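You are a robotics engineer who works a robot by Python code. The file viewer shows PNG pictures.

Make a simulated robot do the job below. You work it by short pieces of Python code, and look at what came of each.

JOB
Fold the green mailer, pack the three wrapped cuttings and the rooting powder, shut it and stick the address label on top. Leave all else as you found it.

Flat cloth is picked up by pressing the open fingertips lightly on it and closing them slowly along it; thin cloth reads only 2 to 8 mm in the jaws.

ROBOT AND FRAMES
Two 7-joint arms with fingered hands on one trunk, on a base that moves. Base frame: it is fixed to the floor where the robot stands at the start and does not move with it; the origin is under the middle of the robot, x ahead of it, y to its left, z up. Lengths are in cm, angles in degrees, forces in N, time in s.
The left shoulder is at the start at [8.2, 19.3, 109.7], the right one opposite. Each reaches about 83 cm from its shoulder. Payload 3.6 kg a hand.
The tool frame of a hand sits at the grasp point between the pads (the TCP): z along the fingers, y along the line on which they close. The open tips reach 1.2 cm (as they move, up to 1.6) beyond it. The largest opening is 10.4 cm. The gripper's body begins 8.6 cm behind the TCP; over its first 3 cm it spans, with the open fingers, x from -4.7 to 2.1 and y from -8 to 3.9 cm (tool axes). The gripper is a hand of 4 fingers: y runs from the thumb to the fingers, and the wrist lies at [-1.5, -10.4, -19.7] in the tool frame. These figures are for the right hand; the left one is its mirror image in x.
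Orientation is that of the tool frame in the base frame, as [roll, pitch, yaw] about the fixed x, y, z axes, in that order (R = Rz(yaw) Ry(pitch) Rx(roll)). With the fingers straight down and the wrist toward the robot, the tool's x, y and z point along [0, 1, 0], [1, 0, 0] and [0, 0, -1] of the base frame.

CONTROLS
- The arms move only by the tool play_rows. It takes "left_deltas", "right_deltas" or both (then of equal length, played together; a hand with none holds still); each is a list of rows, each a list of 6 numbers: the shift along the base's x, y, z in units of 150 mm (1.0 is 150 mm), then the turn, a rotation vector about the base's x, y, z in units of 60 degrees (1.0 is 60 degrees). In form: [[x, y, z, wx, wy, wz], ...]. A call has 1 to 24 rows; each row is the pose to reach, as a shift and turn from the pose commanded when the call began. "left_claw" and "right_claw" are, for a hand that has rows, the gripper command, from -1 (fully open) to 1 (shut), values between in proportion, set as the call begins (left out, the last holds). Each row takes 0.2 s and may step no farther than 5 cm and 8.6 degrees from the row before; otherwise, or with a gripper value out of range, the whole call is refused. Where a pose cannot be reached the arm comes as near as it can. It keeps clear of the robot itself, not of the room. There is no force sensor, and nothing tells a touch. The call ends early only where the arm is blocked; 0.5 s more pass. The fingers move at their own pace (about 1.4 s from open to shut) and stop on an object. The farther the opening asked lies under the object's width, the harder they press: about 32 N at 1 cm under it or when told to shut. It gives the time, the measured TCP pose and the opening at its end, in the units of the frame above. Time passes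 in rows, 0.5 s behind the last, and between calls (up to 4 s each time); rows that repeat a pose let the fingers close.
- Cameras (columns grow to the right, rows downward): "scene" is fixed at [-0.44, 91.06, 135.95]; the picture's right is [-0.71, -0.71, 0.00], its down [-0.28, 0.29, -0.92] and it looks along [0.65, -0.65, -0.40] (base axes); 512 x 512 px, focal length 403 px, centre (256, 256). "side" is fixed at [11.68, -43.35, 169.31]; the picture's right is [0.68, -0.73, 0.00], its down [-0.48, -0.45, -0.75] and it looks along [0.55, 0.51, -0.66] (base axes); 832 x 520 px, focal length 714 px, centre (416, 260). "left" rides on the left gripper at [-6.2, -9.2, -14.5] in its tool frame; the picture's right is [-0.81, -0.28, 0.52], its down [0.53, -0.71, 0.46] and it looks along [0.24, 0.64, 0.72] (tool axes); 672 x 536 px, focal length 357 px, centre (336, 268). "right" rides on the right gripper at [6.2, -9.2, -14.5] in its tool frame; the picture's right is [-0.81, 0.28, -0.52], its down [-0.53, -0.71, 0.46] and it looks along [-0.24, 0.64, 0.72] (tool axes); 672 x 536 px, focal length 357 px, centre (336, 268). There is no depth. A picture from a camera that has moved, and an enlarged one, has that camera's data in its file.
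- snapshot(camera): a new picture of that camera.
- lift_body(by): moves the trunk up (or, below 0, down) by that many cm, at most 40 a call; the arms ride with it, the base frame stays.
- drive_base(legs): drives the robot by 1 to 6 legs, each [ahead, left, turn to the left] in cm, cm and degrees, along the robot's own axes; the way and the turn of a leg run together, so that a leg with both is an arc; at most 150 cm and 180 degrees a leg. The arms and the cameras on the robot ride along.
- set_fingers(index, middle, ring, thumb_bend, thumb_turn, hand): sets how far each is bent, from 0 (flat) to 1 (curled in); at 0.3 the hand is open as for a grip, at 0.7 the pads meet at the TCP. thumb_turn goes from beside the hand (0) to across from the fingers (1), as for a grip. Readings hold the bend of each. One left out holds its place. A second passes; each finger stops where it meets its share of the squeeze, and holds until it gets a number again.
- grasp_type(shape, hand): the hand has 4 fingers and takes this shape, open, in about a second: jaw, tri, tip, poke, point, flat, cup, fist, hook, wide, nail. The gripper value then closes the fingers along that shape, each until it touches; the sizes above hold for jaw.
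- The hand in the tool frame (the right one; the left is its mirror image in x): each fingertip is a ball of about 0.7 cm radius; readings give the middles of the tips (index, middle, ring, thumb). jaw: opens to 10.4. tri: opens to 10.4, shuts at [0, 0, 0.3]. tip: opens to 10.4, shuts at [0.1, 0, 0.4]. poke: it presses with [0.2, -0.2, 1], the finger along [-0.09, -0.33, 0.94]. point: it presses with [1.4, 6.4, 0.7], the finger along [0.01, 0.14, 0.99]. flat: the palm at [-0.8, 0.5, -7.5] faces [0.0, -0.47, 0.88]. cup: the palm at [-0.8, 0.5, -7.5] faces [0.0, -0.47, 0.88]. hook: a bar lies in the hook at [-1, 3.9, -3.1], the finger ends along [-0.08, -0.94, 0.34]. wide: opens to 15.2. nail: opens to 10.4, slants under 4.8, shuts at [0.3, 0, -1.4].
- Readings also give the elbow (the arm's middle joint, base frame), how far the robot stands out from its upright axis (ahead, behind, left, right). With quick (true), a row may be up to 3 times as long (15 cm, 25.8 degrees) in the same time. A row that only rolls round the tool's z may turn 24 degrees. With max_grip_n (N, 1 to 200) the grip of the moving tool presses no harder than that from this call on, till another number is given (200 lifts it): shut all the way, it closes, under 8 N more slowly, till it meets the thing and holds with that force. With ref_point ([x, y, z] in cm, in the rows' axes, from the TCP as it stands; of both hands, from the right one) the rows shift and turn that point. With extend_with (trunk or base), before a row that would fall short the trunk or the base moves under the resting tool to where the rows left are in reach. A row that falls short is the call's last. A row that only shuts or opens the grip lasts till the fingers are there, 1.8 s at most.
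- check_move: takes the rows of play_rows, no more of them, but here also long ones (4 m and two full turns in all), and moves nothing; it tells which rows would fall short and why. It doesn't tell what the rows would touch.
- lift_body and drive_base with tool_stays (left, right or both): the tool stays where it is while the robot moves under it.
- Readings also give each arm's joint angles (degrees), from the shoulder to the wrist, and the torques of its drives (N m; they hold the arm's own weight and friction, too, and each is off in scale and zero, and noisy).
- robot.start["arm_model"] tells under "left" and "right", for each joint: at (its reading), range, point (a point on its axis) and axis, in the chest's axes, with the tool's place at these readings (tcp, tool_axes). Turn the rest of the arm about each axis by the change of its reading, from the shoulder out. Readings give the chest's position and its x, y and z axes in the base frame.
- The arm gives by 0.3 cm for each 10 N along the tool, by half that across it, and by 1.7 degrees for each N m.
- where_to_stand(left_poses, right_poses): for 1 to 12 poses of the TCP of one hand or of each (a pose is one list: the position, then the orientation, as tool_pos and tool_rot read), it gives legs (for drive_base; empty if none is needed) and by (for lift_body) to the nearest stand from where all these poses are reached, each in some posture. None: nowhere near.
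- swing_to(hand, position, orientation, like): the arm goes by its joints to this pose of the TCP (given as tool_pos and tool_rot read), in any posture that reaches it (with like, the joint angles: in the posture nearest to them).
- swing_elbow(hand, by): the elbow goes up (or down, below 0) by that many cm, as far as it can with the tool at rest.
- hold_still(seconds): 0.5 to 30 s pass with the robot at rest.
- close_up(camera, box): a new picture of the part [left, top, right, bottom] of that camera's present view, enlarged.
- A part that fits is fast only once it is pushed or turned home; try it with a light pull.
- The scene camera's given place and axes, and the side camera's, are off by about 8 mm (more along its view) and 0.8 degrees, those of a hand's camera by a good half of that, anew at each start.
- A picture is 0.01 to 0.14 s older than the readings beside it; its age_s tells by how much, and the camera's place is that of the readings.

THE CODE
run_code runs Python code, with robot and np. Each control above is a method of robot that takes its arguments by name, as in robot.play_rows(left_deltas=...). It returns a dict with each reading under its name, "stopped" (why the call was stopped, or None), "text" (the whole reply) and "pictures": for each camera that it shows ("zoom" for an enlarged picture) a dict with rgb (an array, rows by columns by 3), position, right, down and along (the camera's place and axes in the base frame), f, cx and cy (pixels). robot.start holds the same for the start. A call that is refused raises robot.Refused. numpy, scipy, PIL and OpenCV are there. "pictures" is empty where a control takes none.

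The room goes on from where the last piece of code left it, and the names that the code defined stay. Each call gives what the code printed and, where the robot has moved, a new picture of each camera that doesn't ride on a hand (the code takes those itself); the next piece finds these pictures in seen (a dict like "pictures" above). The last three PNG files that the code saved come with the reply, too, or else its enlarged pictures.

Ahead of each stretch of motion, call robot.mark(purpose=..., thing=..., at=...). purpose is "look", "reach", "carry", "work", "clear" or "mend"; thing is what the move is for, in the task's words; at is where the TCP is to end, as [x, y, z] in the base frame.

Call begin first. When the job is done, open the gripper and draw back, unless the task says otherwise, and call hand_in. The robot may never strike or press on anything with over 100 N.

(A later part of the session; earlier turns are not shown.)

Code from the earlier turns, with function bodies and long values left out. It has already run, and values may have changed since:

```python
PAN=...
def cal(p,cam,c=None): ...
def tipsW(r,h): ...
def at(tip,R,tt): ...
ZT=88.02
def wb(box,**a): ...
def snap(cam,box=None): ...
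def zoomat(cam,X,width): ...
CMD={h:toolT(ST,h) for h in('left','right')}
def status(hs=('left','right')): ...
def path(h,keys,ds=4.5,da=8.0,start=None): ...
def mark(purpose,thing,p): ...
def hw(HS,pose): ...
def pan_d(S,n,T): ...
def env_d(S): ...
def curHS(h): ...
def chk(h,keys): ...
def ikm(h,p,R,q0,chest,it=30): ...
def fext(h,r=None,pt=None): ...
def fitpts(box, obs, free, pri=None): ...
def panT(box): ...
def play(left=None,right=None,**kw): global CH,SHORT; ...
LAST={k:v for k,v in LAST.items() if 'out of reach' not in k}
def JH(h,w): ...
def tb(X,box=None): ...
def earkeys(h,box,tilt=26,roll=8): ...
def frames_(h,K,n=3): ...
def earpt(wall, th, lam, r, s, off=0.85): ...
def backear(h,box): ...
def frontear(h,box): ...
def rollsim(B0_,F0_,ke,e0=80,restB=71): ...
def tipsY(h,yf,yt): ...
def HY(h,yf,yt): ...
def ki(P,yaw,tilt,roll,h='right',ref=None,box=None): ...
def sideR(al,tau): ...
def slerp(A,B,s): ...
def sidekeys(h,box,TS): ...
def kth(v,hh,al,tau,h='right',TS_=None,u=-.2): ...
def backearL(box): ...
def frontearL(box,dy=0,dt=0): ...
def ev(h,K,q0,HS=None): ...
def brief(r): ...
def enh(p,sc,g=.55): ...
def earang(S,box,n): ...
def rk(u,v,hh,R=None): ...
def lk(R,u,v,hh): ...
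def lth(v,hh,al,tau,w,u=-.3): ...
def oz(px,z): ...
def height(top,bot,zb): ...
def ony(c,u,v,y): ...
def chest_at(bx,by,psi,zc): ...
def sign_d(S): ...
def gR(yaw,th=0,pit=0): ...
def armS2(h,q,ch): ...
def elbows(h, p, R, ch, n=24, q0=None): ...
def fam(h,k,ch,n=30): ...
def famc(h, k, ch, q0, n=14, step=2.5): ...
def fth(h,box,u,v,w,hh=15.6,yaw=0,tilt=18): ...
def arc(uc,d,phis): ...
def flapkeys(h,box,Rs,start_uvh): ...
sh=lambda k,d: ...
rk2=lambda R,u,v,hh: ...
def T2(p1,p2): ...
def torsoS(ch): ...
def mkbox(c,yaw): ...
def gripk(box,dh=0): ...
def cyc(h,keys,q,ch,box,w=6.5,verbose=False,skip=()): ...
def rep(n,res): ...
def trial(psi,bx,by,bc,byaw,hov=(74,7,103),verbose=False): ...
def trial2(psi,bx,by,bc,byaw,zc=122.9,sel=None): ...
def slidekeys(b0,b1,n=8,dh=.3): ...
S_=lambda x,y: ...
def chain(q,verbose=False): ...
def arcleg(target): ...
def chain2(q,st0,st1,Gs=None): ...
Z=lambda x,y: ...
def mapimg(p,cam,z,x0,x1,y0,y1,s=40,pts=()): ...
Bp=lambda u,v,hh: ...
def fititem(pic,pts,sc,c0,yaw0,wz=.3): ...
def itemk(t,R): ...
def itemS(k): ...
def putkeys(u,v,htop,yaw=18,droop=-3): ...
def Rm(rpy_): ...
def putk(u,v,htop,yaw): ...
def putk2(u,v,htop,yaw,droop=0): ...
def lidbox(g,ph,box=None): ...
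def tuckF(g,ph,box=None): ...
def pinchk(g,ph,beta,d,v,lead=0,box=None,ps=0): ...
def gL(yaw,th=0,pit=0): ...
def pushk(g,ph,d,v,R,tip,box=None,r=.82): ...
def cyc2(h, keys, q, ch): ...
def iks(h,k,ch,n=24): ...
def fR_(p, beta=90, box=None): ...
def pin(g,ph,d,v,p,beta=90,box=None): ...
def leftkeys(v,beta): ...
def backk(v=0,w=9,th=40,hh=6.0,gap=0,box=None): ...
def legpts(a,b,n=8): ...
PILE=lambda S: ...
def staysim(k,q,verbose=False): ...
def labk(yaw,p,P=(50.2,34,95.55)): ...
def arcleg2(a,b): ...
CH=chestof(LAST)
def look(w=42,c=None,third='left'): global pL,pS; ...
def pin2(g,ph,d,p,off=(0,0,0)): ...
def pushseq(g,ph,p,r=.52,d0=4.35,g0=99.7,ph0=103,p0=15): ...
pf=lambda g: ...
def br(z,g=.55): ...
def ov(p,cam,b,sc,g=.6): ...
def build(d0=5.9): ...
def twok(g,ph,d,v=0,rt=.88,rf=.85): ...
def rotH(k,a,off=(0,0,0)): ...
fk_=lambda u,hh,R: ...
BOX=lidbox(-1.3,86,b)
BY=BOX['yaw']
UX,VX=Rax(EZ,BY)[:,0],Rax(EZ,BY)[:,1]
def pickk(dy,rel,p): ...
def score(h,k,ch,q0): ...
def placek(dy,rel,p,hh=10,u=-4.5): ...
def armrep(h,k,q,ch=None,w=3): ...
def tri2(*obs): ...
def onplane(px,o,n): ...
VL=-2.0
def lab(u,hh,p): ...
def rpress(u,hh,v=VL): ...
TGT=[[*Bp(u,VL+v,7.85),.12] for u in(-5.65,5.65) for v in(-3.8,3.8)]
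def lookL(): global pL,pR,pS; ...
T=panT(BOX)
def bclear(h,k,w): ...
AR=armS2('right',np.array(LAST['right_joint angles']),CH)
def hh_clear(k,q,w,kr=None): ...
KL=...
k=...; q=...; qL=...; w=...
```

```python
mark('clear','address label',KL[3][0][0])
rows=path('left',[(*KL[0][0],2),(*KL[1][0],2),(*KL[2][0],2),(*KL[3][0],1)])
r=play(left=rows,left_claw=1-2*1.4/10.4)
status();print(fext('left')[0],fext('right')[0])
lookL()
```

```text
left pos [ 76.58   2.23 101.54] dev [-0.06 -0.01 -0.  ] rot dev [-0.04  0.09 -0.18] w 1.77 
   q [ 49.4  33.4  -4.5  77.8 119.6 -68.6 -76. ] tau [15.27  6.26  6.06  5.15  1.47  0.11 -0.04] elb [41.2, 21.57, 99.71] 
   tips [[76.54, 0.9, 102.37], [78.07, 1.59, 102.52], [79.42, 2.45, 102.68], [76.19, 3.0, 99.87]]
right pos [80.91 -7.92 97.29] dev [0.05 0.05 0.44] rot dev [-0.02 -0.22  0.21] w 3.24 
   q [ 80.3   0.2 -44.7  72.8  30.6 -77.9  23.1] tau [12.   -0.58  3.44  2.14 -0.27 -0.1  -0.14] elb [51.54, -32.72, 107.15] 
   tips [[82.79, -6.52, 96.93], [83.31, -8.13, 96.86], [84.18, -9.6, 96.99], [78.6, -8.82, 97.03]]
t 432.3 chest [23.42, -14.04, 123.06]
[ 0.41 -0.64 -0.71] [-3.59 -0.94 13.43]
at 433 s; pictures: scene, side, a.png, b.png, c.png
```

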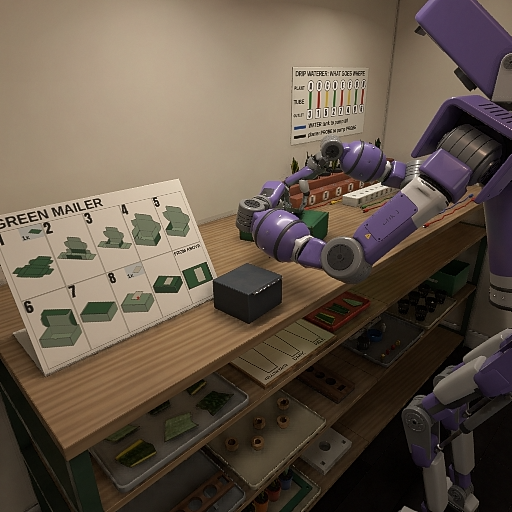

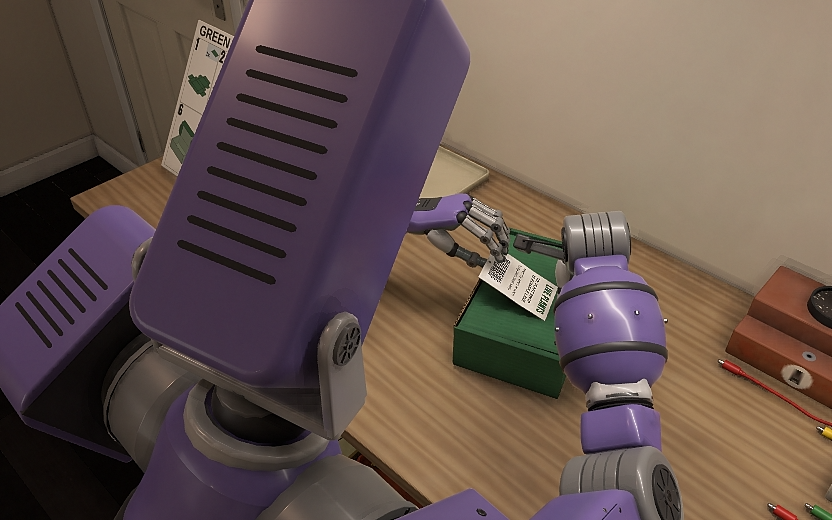

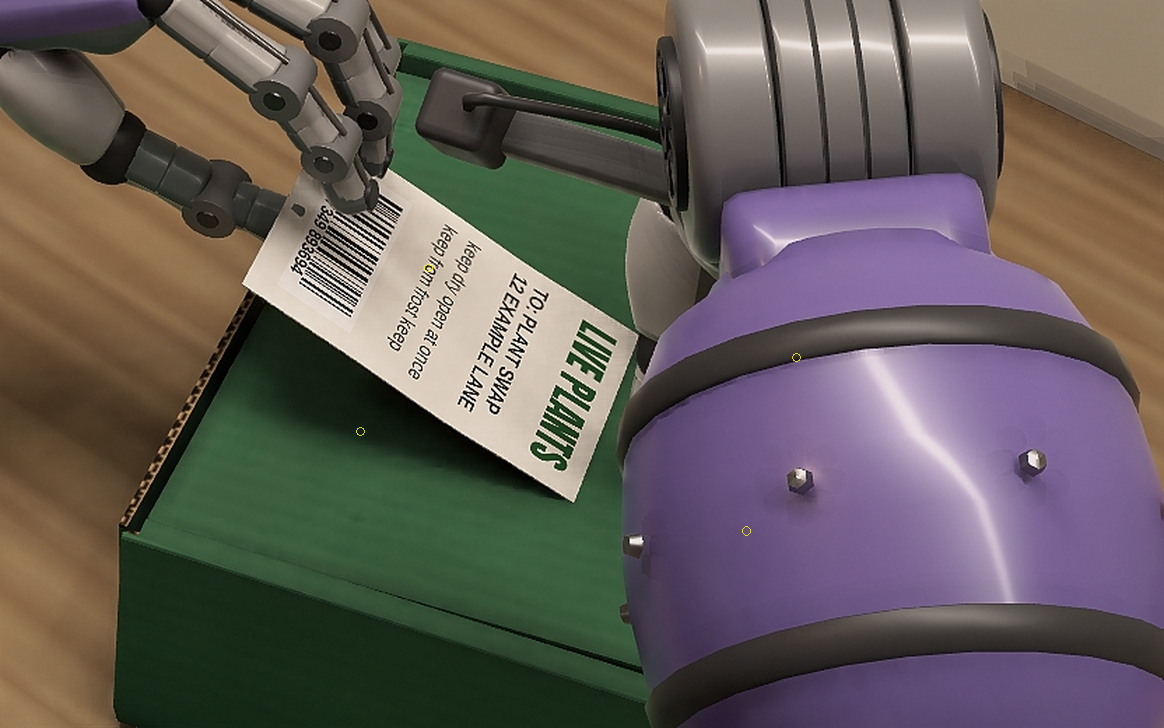

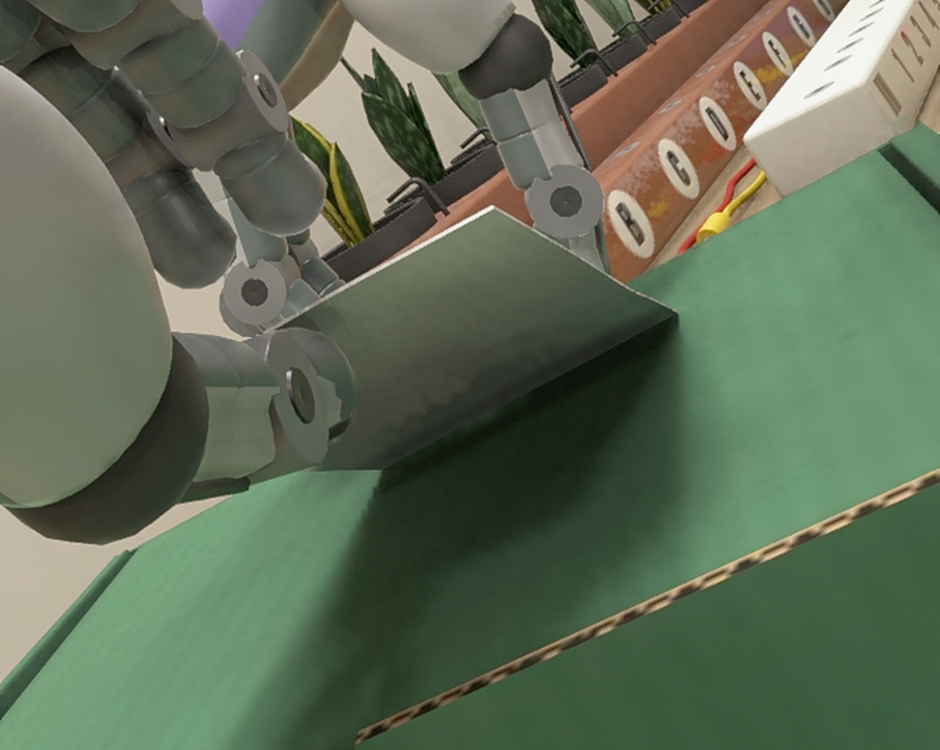

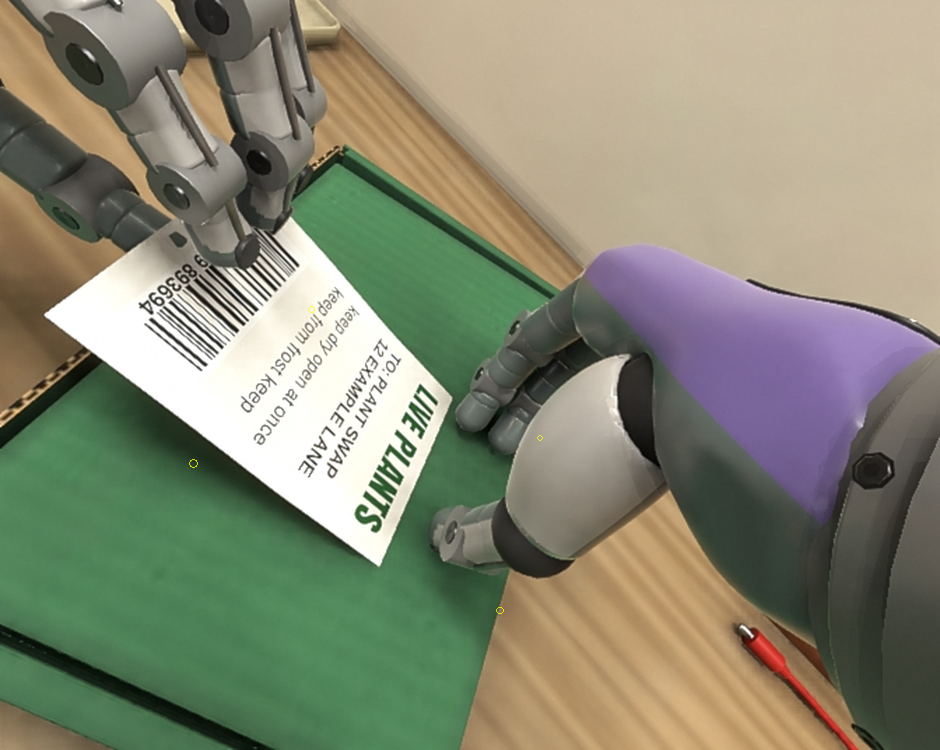

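```python
th=tipsW(LAST,'left')[3];print(tb(th))
p1=zoomat('side',th,10);enh(p1,1.4,.8).save('a.png')
p2=zoomat('left',th,7);enh(p2,1.4,.7).save('b.png')
p3=zoomat('right',th,9);enh(p3,1.4,.8).save('c.png')
print(LAST['left_fingertips'])
print([k for k in LAST.keys()])
```

```text
[[-9.28 -2.18 11.85]]
[[-0.54, 1.38, 0.52], [1.14, 1.47, 0.38], [2.71, 1.43, 0.05], [-0.07, -1.86, 0.25]]
['stopped', 'text', 't', 'left_tool_pos', 'left_tool_rot', 'left_grip_width', 'left_shape', 'left_bend', 'left_fingertips', 'left_joint angles', 'left_joint torques', 'left_elbow', 'right_tool_pos', 'right_tool_rot', 'right_grip_width', 'right_shape', 'right_bend', 'right_fingertips', 'right_joint angles', 'right_joint torques', 'right_elbow', 'trunk travel left (down, up)', 'robot x, y, heading', 'stands out', 'chest position', 'chest axes', 'pictures', 'arm_model', "left joints allow a turn about the tool's z of", "right joints allow a turn about the tool's z of", 'stopped in leg 1']
at 433 s; pictures: a.png, b.png, c.png
```

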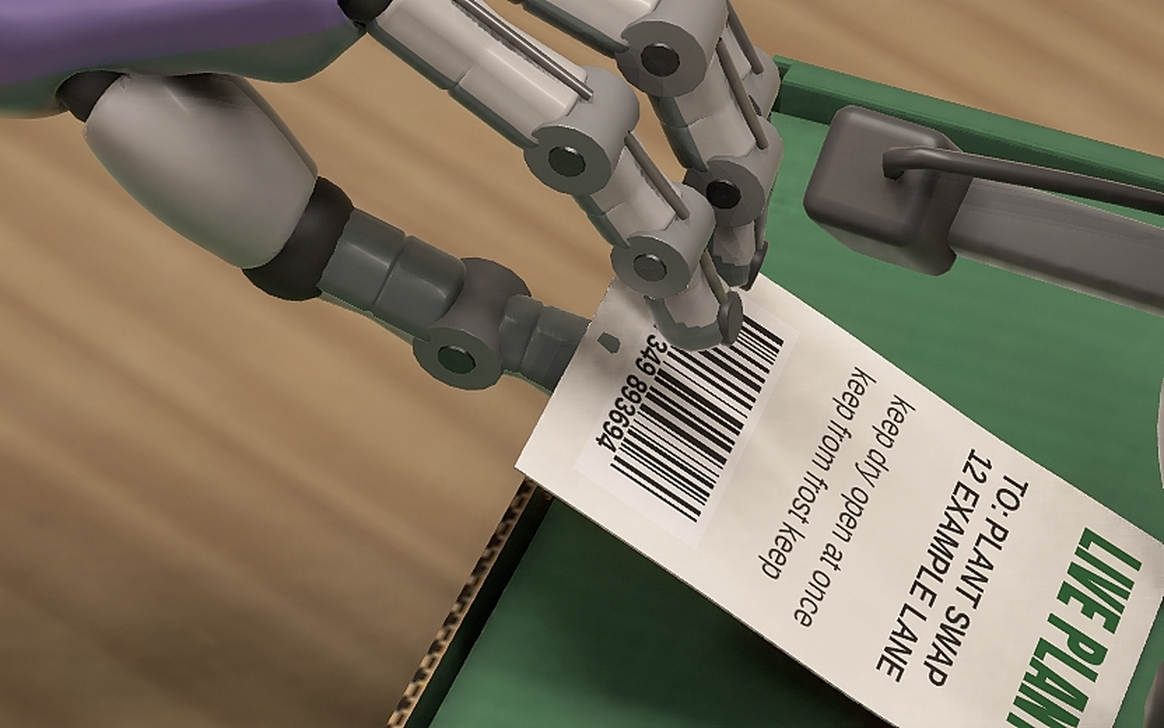

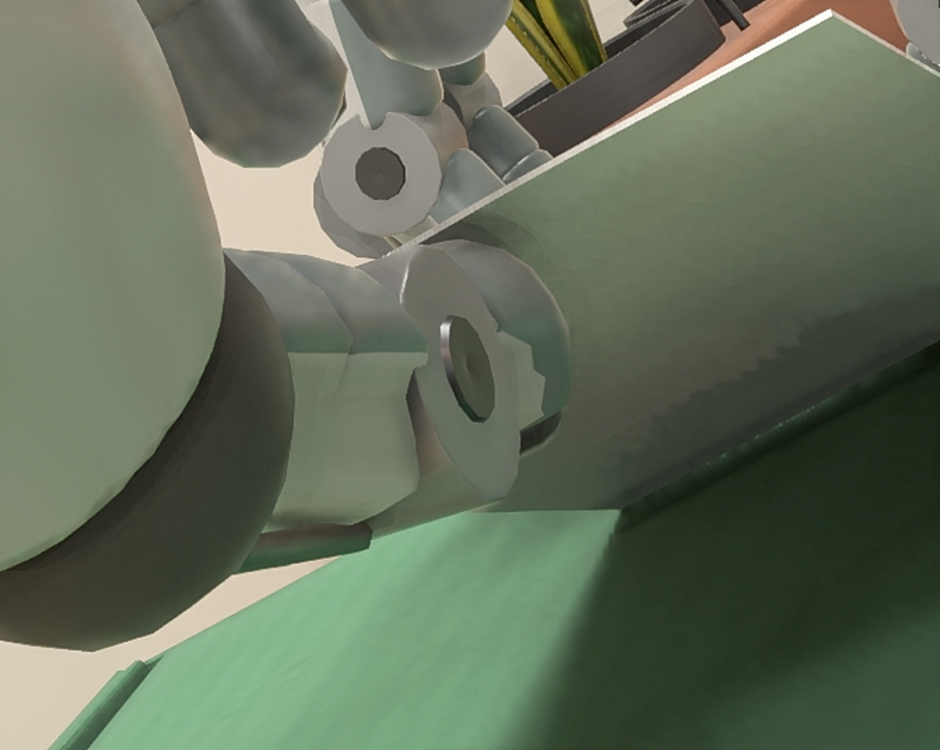

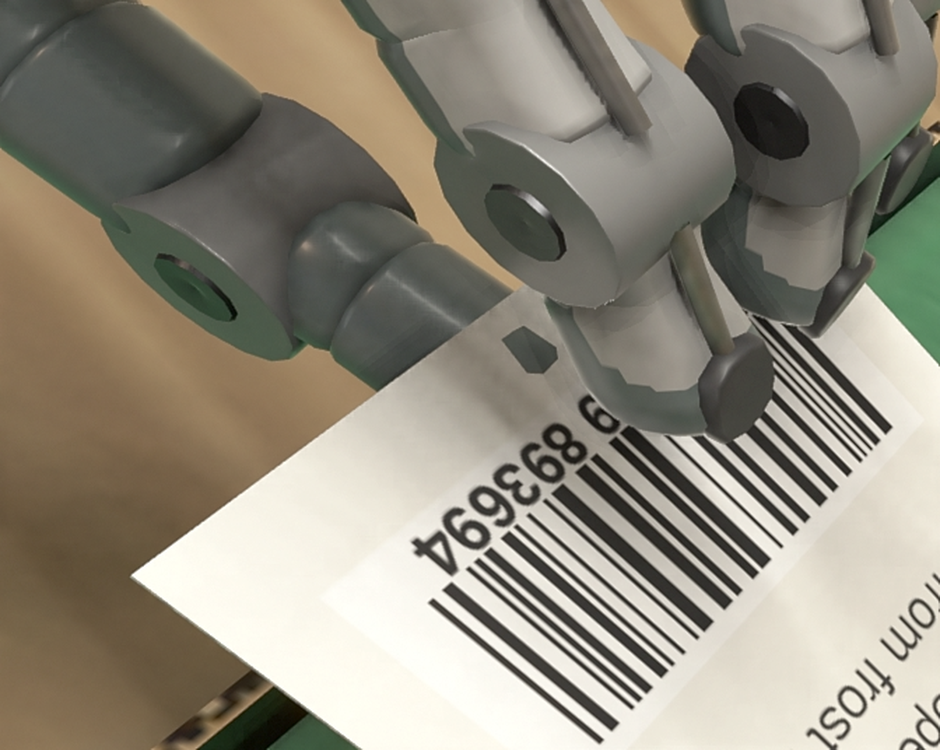

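```python
pS=zoomat('side',Bp(-2,-2,6),48);ov(pS,'side',BOX,1.5,.75).save('a.png')
pR=snap('right');ov(pR,'right',BOX,1.6,.8).save('b.png')
pL=snap('left');ov(pL,'left',BOX,1.6,.6).save('c.png')
for n in('lid','F','sL','sR','oR','base'):print(n,PAN[n][1])
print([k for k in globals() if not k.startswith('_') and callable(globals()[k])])
```

```text
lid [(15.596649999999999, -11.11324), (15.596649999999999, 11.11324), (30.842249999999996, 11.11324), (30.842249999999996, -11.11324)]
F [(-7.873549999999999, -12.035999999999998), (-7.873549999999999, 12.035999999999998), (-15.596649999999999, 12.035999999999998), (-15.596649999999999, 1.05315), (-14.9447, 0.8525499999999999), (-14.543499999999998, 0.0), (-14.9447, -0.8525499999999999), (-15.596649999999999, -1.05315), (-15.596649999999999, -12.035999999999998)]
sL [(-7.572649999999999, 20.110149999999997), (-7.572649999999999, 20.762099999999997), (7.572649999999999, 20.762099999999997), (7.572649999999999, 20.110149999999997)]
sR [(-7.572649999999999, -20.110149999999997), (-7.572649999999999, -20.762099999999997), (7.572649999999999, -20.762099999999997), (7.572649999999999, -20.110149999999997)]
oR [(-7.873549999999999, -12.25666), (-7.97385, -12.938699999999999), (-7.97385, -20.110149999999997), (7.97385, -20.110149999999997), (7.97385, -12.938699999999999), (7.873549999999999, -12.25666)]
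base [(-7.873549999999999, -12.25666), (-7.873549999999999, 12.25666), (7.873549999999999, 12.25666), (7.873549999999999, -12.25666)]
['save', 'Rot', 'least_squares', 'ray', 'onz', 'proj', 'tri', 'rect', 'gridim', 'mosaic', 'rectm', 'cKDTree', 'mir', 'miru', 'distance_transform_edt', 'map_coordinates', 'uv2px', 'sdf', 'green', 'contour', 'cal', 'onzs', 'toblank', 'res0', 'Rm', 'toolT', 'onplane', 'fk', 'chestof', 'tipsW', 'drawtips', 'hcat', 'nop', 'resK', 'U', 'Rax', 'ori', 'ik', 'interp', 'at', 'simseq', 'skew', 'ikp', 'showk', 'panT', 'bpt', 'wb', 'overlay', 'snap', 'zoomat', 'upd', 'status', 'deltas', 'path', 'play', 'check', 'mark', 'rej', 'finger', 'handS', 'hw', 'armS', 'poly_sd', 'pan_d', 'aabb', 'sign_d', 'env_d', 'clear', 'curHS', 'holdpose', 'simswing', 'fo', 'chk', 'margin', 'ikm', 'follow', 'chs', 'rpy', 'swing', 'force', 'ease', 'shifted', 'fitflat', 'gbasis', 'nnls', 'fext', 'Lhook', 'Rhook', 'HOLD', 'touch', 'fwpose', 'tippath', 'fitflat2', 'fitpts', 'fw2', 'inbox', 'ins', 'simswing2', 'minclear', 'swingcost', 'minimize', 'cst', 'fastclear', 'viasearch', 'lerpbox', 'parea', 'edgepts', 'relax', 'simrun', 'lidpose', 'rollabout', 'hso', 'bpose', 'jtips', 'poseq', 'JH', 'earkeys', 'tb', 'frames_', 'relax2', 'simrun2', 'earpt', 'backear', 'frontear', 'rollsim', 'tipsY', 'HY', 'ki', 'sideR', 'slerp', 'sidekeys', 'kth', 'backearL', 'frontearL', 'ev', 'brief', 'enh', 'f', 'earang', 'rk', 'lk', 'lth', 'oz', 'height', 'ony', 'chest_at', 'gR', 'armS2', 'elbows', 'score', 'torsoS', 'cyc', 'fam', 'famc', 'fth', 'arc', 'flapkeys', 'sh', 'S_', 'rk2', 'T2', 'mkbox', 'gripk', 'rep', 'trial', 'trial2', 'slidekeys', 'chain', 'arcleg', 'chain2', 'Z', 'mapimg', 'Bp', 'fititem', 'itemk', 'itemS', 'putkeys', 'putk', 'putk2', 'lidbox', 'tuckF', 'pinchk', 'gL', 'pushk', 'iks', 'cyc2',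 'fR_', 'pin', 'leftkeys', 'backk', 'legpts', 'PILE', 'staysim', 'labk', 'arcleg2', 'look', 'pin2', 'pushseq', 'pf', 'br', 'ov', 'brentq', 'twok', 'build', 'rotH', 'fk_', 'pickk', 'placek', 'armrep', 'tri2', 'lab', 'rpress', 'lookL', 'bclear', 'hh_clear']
at 433 s; pictures: a.png, b.png, c.png
```

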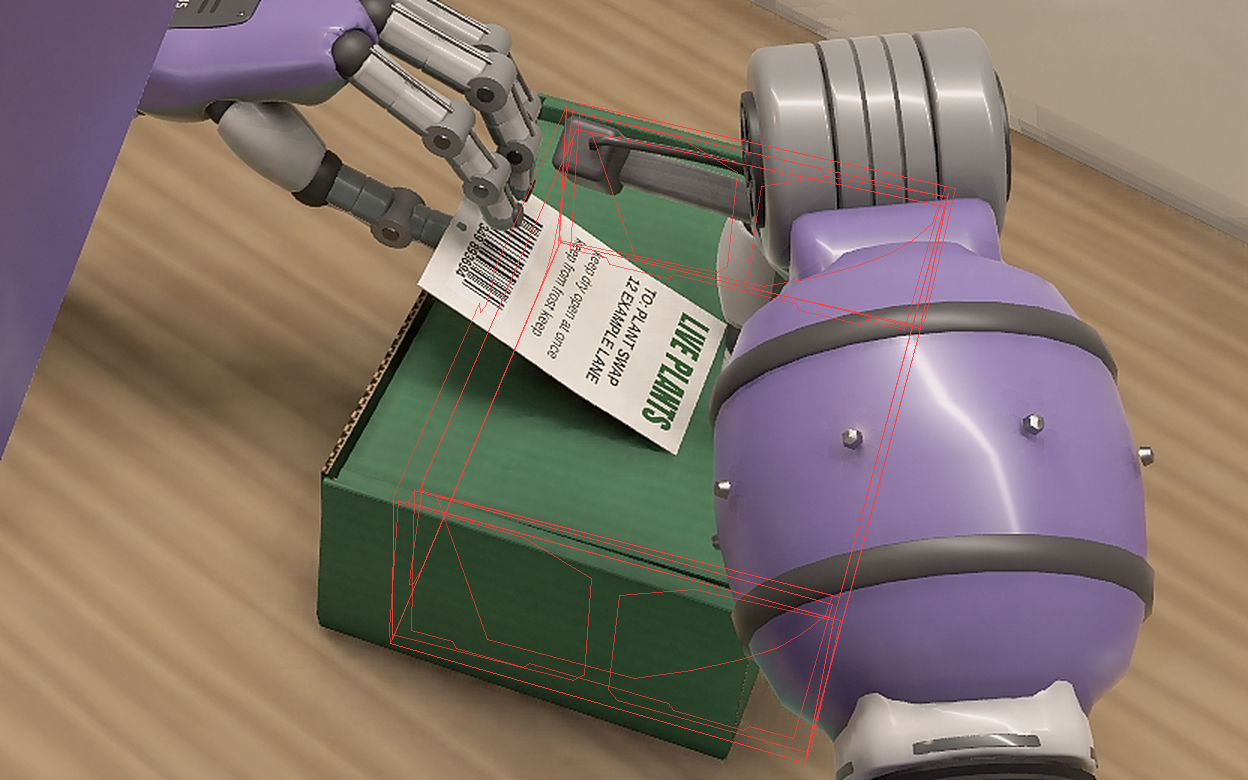

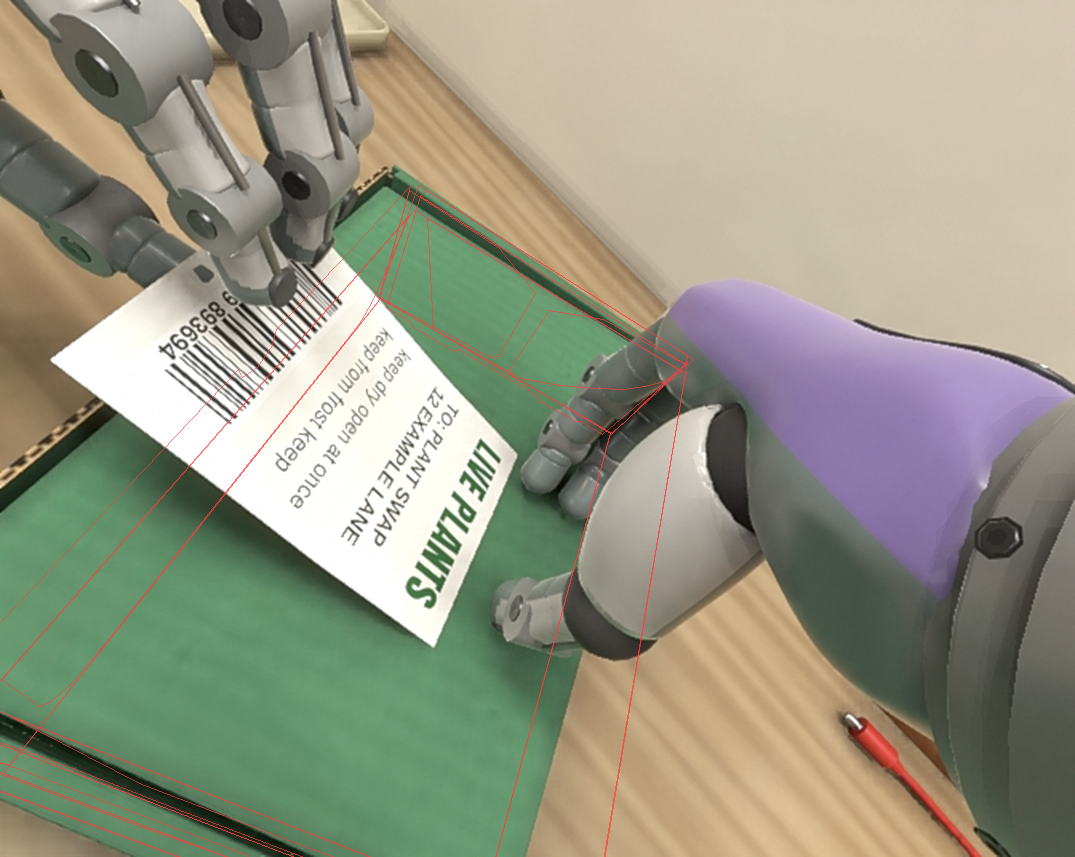

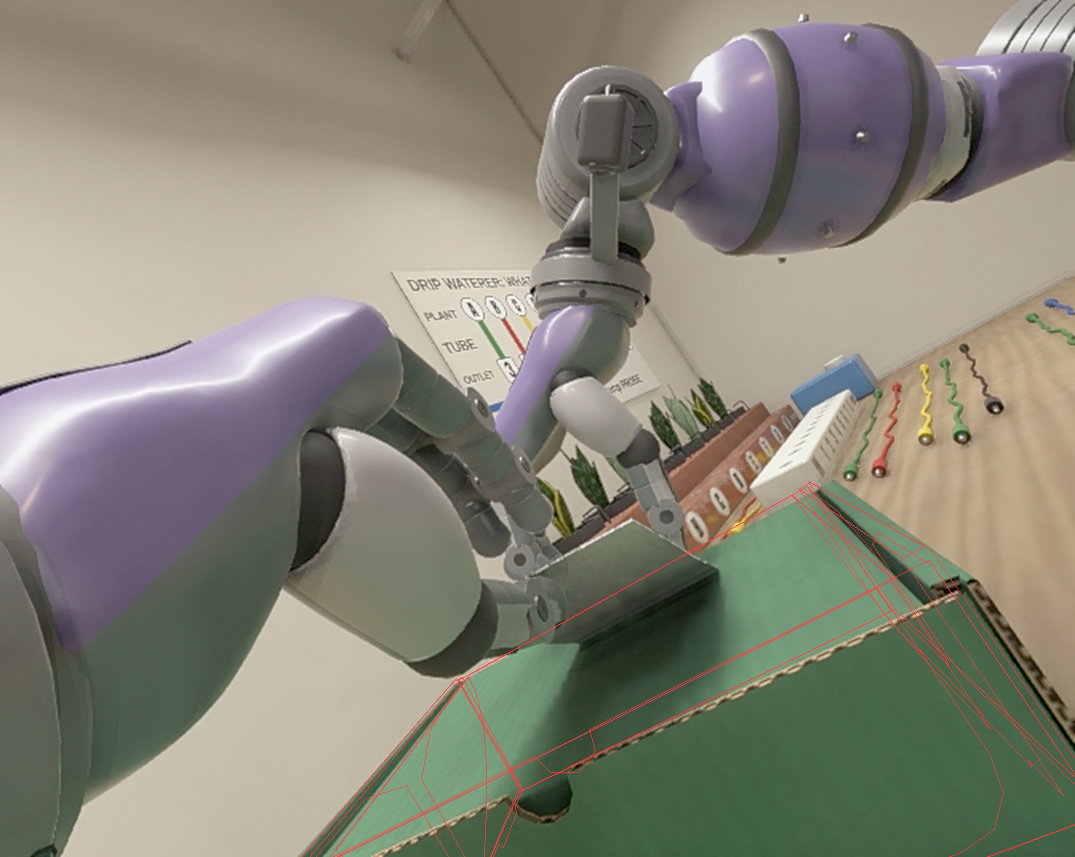

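```python
cS=cal(pS,'side');cR=cal(pR,'right');cL=cal(pL,'left')
def tri3(*obs):
    A=np.zeros((3,3));b=np.zeros(3);L=[]
    for c,px in obs:
        d=np.array(c['along'])+(px[0]-c['cx'])/c['f']*np.array(c['right'])+(px[1]-c['cy'])/c['f']*np.array(c['down']);d/=np.linalg.norm(d)
        M=np.eye(3)-np.outer(d,d);A+=M;b+=M@np.array(c['position']);L.append((M,np.array(c['position'])))
    X=np.linalg.solve(A,b);return X,[round(float(np.linalg.norm(M@(X-o))),2) for M,o in L]
def onh(c,px,hh):
    d=np.array(c['along'])+(px[0]-c['cx'])/c['f']*np.array(c['right'])+(px[1]-c['cy'])/c['f']*np.array(c['down'])
    return np.array(c['position'])+d*(ZT+hh-c['position'][2])/d[2]
A=lambda x,y,s:np.array([x,y])/s
for n,o in dict(nearR=[(cS,A(418,286,1.5)),(cR,A(51,358,1.6)),(cL,A(632,519,1.6))],farR=[(cS,A(676,454,1.5)),(cR,A(433,646,1.6)),(cL,A(719,570,1.6))],farL=[(cS,A(728,324,1.5)),(cR,A(517,458,1.6)),(cL,A(579,644,1.6))],boxFL=[(cS,A(541,95,1.5)),(cR,A(392,167,1.6))]).items():
    X,e=tri3(*o);print(n,tb(X).round(2),e)
print('FR top',tb(onh(cS,A(322,474,1.5),7.85)),'FR bot',tb(onh(cS,A(318,624,1.5),0.1)),'BR bot',tb(onh(cS,A(727,758,1.5),0.1)),'FL top',tb(onh(cS,A(541,95,1.5),7.85)))
print('model FR bot',tb(onh(cS,A(391,640,1.5),0.1)),'BR bot',tb(onh(cS,A(806,762,1.5),0.1)))
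```

```text
nearR [[-9.32 -5.97 12.76]] [0.17, 0.11, 0.11]
farR [[ 0.92 -6.26  7.88]] [0.13, 0.12, 0.02]
farL [[1.16 1.25 7.87]] [0.1, 0.1, 0.09]
boxFL [[-9.34 12.07  8.12]] [0.03, 0.03]
FR top [[-10.98 -11.91   7.85]] FR bot [[-10.76 -12.32   0.1 ]] BR bot [[  5.19 -13.07   0.1 ]] FL top [[-9.42 12.37  7.85]]
model FR bot [[ -7.92 -12.09   0.1 ]] BR bot [[  7.91 -12.23   0.1 ]]
at 433 s; pictures: none, as the robot has not moved
```

```python
BOX_old=wb(BOX)
obs=[(pS,'side','base',(-7.97,-12.3,0),A(318,624,1.5)),(pS,'side','base',(7.97,-12.3,0),A(727,758,1.5)),
     (pS,'side','base',(-8.15,-12.1,7.7),A(322,474,1.5)),(pS,'side','base',(-8.1,12.2,7.8),A(541,95,1.5)),(pR,'right','base',(-8.1,12.2,7.8),A(392,167,1.6)),
     (pL,'left','base',(-8.2,-12.1,7.7),A(966,580,1.6)),(pL,'left','base',(-8.2,-1.05,7.7),A(569,779,1.6)),(pL,'left','base',(-8.2,1.05,7.7),A(503,802,1.6))]
BN=fitpts(BOX,obs,['x','y','yaw'])
ov(pS,'side',BN,1.5,.75).save('a.png');ov(pR,'right',BN,1.6,.8).save('b.png');ov(pL,'left',BN,1.6,.6).save('c.png')
```

```text
{'x': np.float64(80.7), 'y': np.float64(-2.93), 'yaw': np.float64(-71.19)} res [ 0.08 -0.19 -0.02 -0.07  0.06  0.   -0.01 -0.07 -0.04 -0.01  0.14  0.35  0.03 -0.13  0.23 -0.04]
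at 433 s; pictures: a.png, b.png, c.png
```

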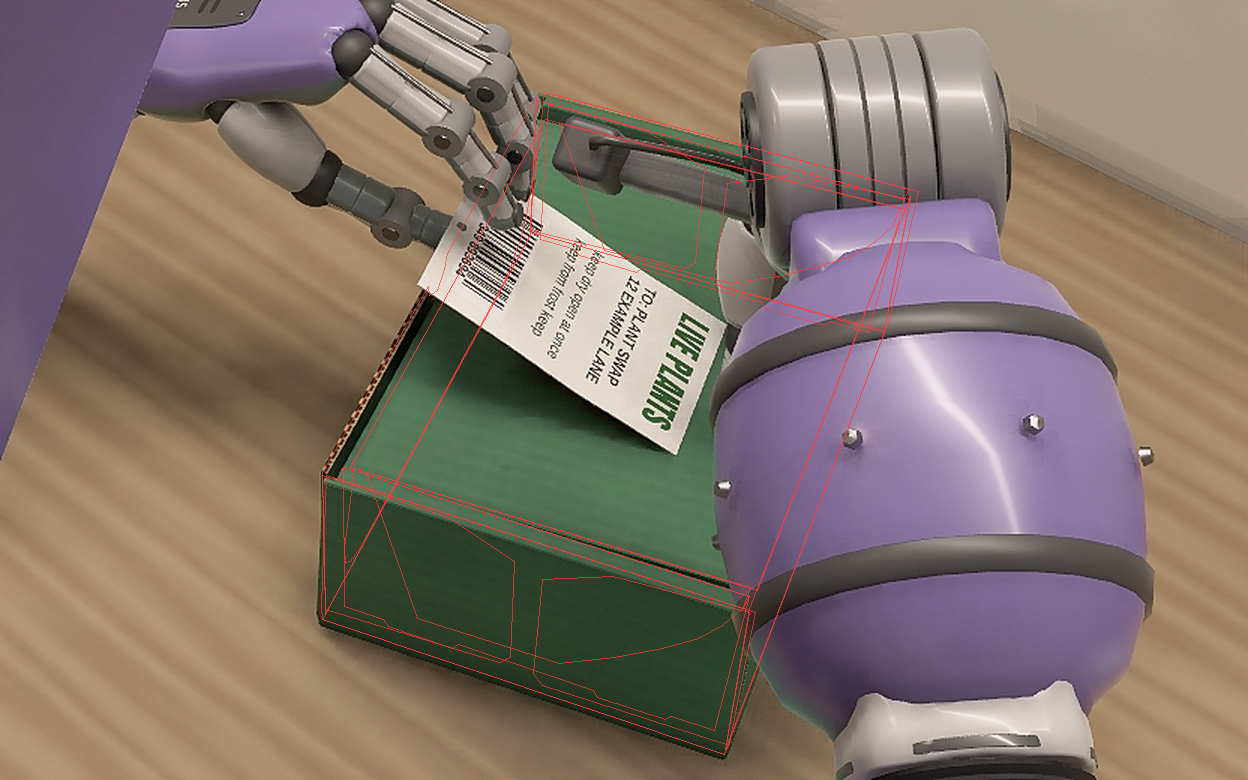

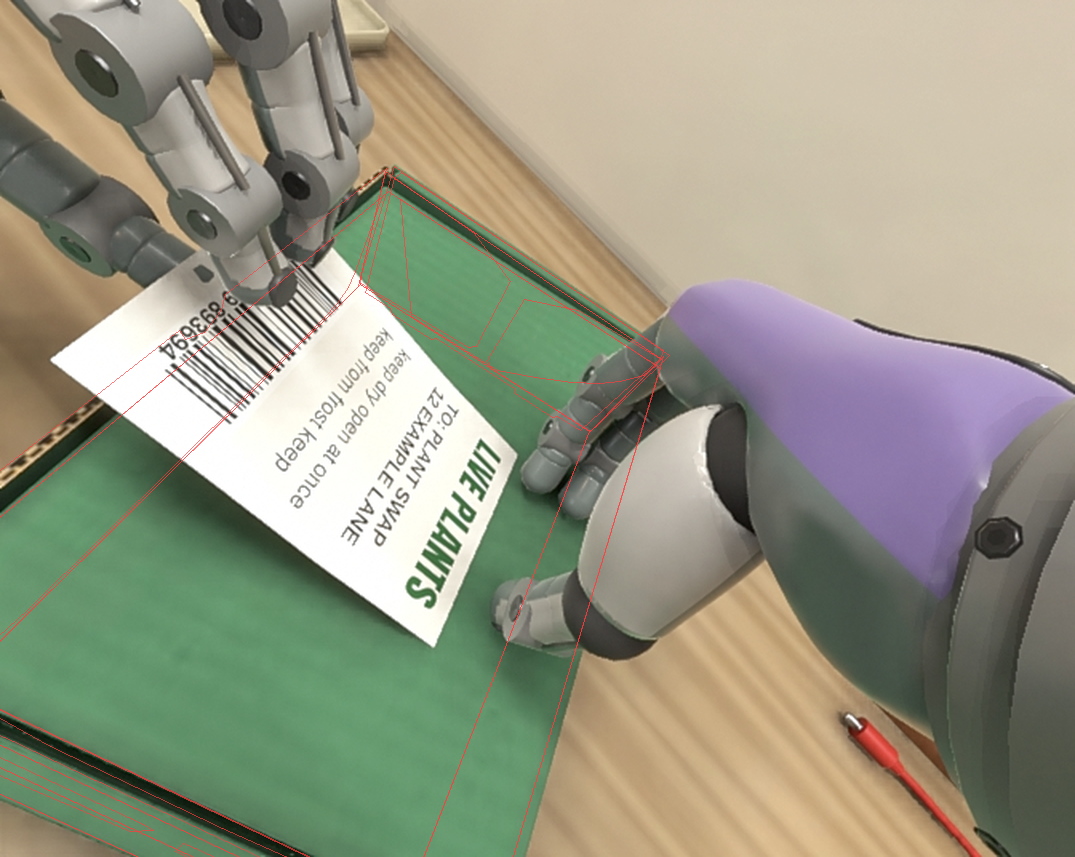

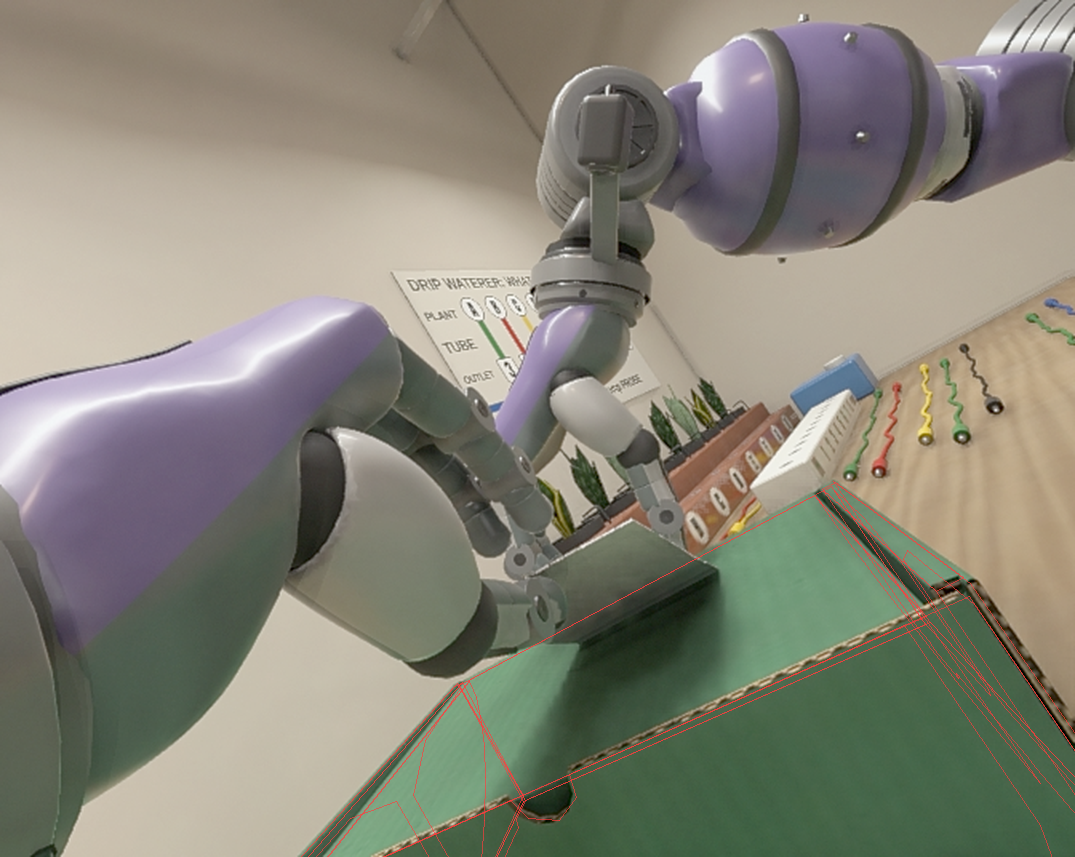

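```python
LC={}
for n,o in dict(nearR=[(cS,A(418,286,1.5)),(cR,A(51,358,1.6)),(cL,A(632,519,1.6))],farR=[(cS,A(676,454,1.5)),(cR,A(433,646,1.6)),(cL,A(719,570,1.6))],farL=[(cS,A(728,324,1.5)),(cR,A(517,458,1.6)),(cL,A(579,644,1.6))]).items():
    LC[n]=tri3(*o)[0]
def setbox(b):
    global BOX,UX,VX,TGT,T
    BOX=b;y=np.radians(b['yaw']);UX=np.array([np.cos(y),np.sin(y),0]);VX=np.array([-np.sin(y),np.cos(y),0])
    TGT=[[*Bp(u,VL+v,7.85),.12] for u in(-5.65,5.65) for v in(-3.8,3.8)];T=panT(b)
setbox(BN)
for n in LC:print(n,tb(LC[n]))
print('L tips',tb(tipsW(LAST,'left')),'R tips',tb(tipsW(LAST,'right')))
TH=np.array(LAST['left_fingertips'][3])
def thk(u,v,hh,p): return at(Bp(u,v,hh),gR(BY,0,90-p),TH)
qL=np.array(LAST['left_joint angles'])
for u,v,hh,p in [(-7.2,-2.3,11.85,35),(-6.2,-2.25,10.8,35),(-5.1,-2.1,9.2,35),(-5.1,-2.1,8.9,35),(-6.5,-2.1,9.0,36),(-7.5,-2.1,9.6,38)]:
    k=thk(u,v,hh,p);q,e,P=ikm('left',k[0],k[1],qL,CH);qL=q
    print(u,hh,p,k[0].round(1),bclear('left',k,2.0),armrep('left',k,q,w=2),'e%.2f'%e,'hh %.1f'%hh_clear(k,q,2,rpress(2.6,8.5)))
print(CMD['left'][0],rpress(2.6,10.4)[0],CMD['right'][0])
```

```text
nearR [[-6.89 -6.15 12.76]]
farR [[ 3.35 -5.83  7.88]]
farL [[3.15 1.68 7.87]]
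L tips [[-4.97 -2.71 14.35]
 [-5.13 -1.03 14.5 ]
 [-5.51  0.52 14.66]
 [-7.07 -2.36 11.85]] R tips [[ 4.06  0.82  8.91]
 [ 5.76  0.8   8.84]
 [ 7.43  1.14  8.97]
 [ 4.89 -3.89  9.01]]
-7.2 11.85 35 [ 76.6   2.4 101.5] {'lid': 3.5, 'F': 3.45, 'sL': 12.22, 'sR': 9.18} [ 49.  33.  -4.  77. 120. -69. -77.] elb[ 41.  21. 100.] table 6.5 disp 2.3 label 3.6 self 19.5 m44 e0.00 hh 5.7
-6.2 10.8 35 [ 77.    1.4 100.5] {'lid': 2.42, 'F': 2.83, 'sL': 11.66, 'sR': 8.7} [ 50.  32.  -5.  76. 119. -68. -78.] elb[ 41.  21. 100.] table 6.0 disp 2.5 label 3.9 self 19.2 m45 e0.00 hh 4.8
-5.1 9.2 35 [77.5  0.4 98.9] {'lid': 0.8, 'F': 1.6, 'sL': 10.87, 'sR': 8.36} [ 50.  30.  -6.  73. 118. -68. -81.] elb[42. 20. 99.] table 5.3 disp 2.8 label 4.4 self 18.8 m46 e0.00 hh 3.7
-5.1 8.9 35 [77.5  0.4 98.6] {'lid': 0.5, 'F': 1.35, 'sL': 10.76, 'sR': 8.25} [ 50.  30.  -6.  73. 118. -68. -81.] elb[42. 20. 99.] table 5.1 disp 2.8 label 4.4 self 18.8 m46 e0.00 hh 3.7
-6.5 9.0 36 [77.   1.7 98.7] {'lid': 0.63, 'F': 1.05, 'sL': 10.78, 'sR': 8.34} [ 49.  32.  -6.  74. 119. -69. -80.] elb[ 41.  21. 100.] table 5.5 disp 2.0 label 3.5 self 19.1 m45 e0.03 hh 4.9
-7.5 9.6 38 [76.7  2.6 99.2] {'lid': 1.24, 'F': 1.23, 'sL': 10.96, 'sR': 8.6} [ 49.  34.  -6.  75. 118. -69. -78.] elb[ 41.  21. 100.] table 6.4 disp 1.8 label 3.2 self 19.5 m46 e0.03 hh 5.8
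[ 76.64   2.24 101.54] [79.66 -6.08 98.85] [80.86 -7.97 96.85]
at 433 s; pictures: none, as the robot has not moved
```

```python
kE=thk(-5.1,-2.1,9.2,35)
mark('mend','address label',kE[0])
R1=(CMD['right'][0]+[0,0,1.6],CMD['right'][1])
rr=path('right',[(*R1,2),(*rpress(2.6,10.6),4)])
ll=[CMD['left']]+path('left',[(*thk(-6.3,-2.25,10.9,35),3),(*kE,4)])
r=play(left=ll,right=rr)
status();print(fext('left')[0],fext('right')[0]);print(LAST['left_fingertips'])
lookL()
```

```text
left pos [77.35  0.3  98.97] dev [-0.11 -0.14  0.08] rot dev [-0.17  0.15 -0.38] w 1.42 
   q [ 49.9  30.   -5.8  73.9 118.3 -68.6 -80. ] tau [15.45  5.63  5.1   5.57  1.2   0.14 -0.08] elb [41.51, 19.88, 99.15] 
   tips [[77.3, -1.03, 99.81], [78.84, -0.35, 99.95], [80.19, 0.51, 100.1], [77.01, 0.96, 97.44]]
right pos [79.5  -6.28 99.06] dev [-0.16 -0.2   0.01] rot dev [0.05 0.13 0.03] w 3.22 
   q [ 81.3  -1.6 -45.   75.   29.9 -81.6  25.6] tau [15.31 -2.31  6.03  3.87 -0.09  0.53 -0.09] elb [51.85, -31.57, 107.48] 
   tips [[81.38, -4.88, 98.69], [82.05, -6.36, 98.54], [82.76, -7.97, 98.74], [77.27, -7.26, 98.87]]
t 434.6 chest [23.37, -14.02, 122.8]
[-0.52  0.2   0.21] [-2.52 -1.1   6.41]
[[-0.54, 1.38, 0.52], [1.14, 1.47, 0.38], [2.71, 1.43, 0.05], [-0.07, -1.68, 0.27]]
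at 435 s; pictures: scene, side, a.png, b.png, c.png
```

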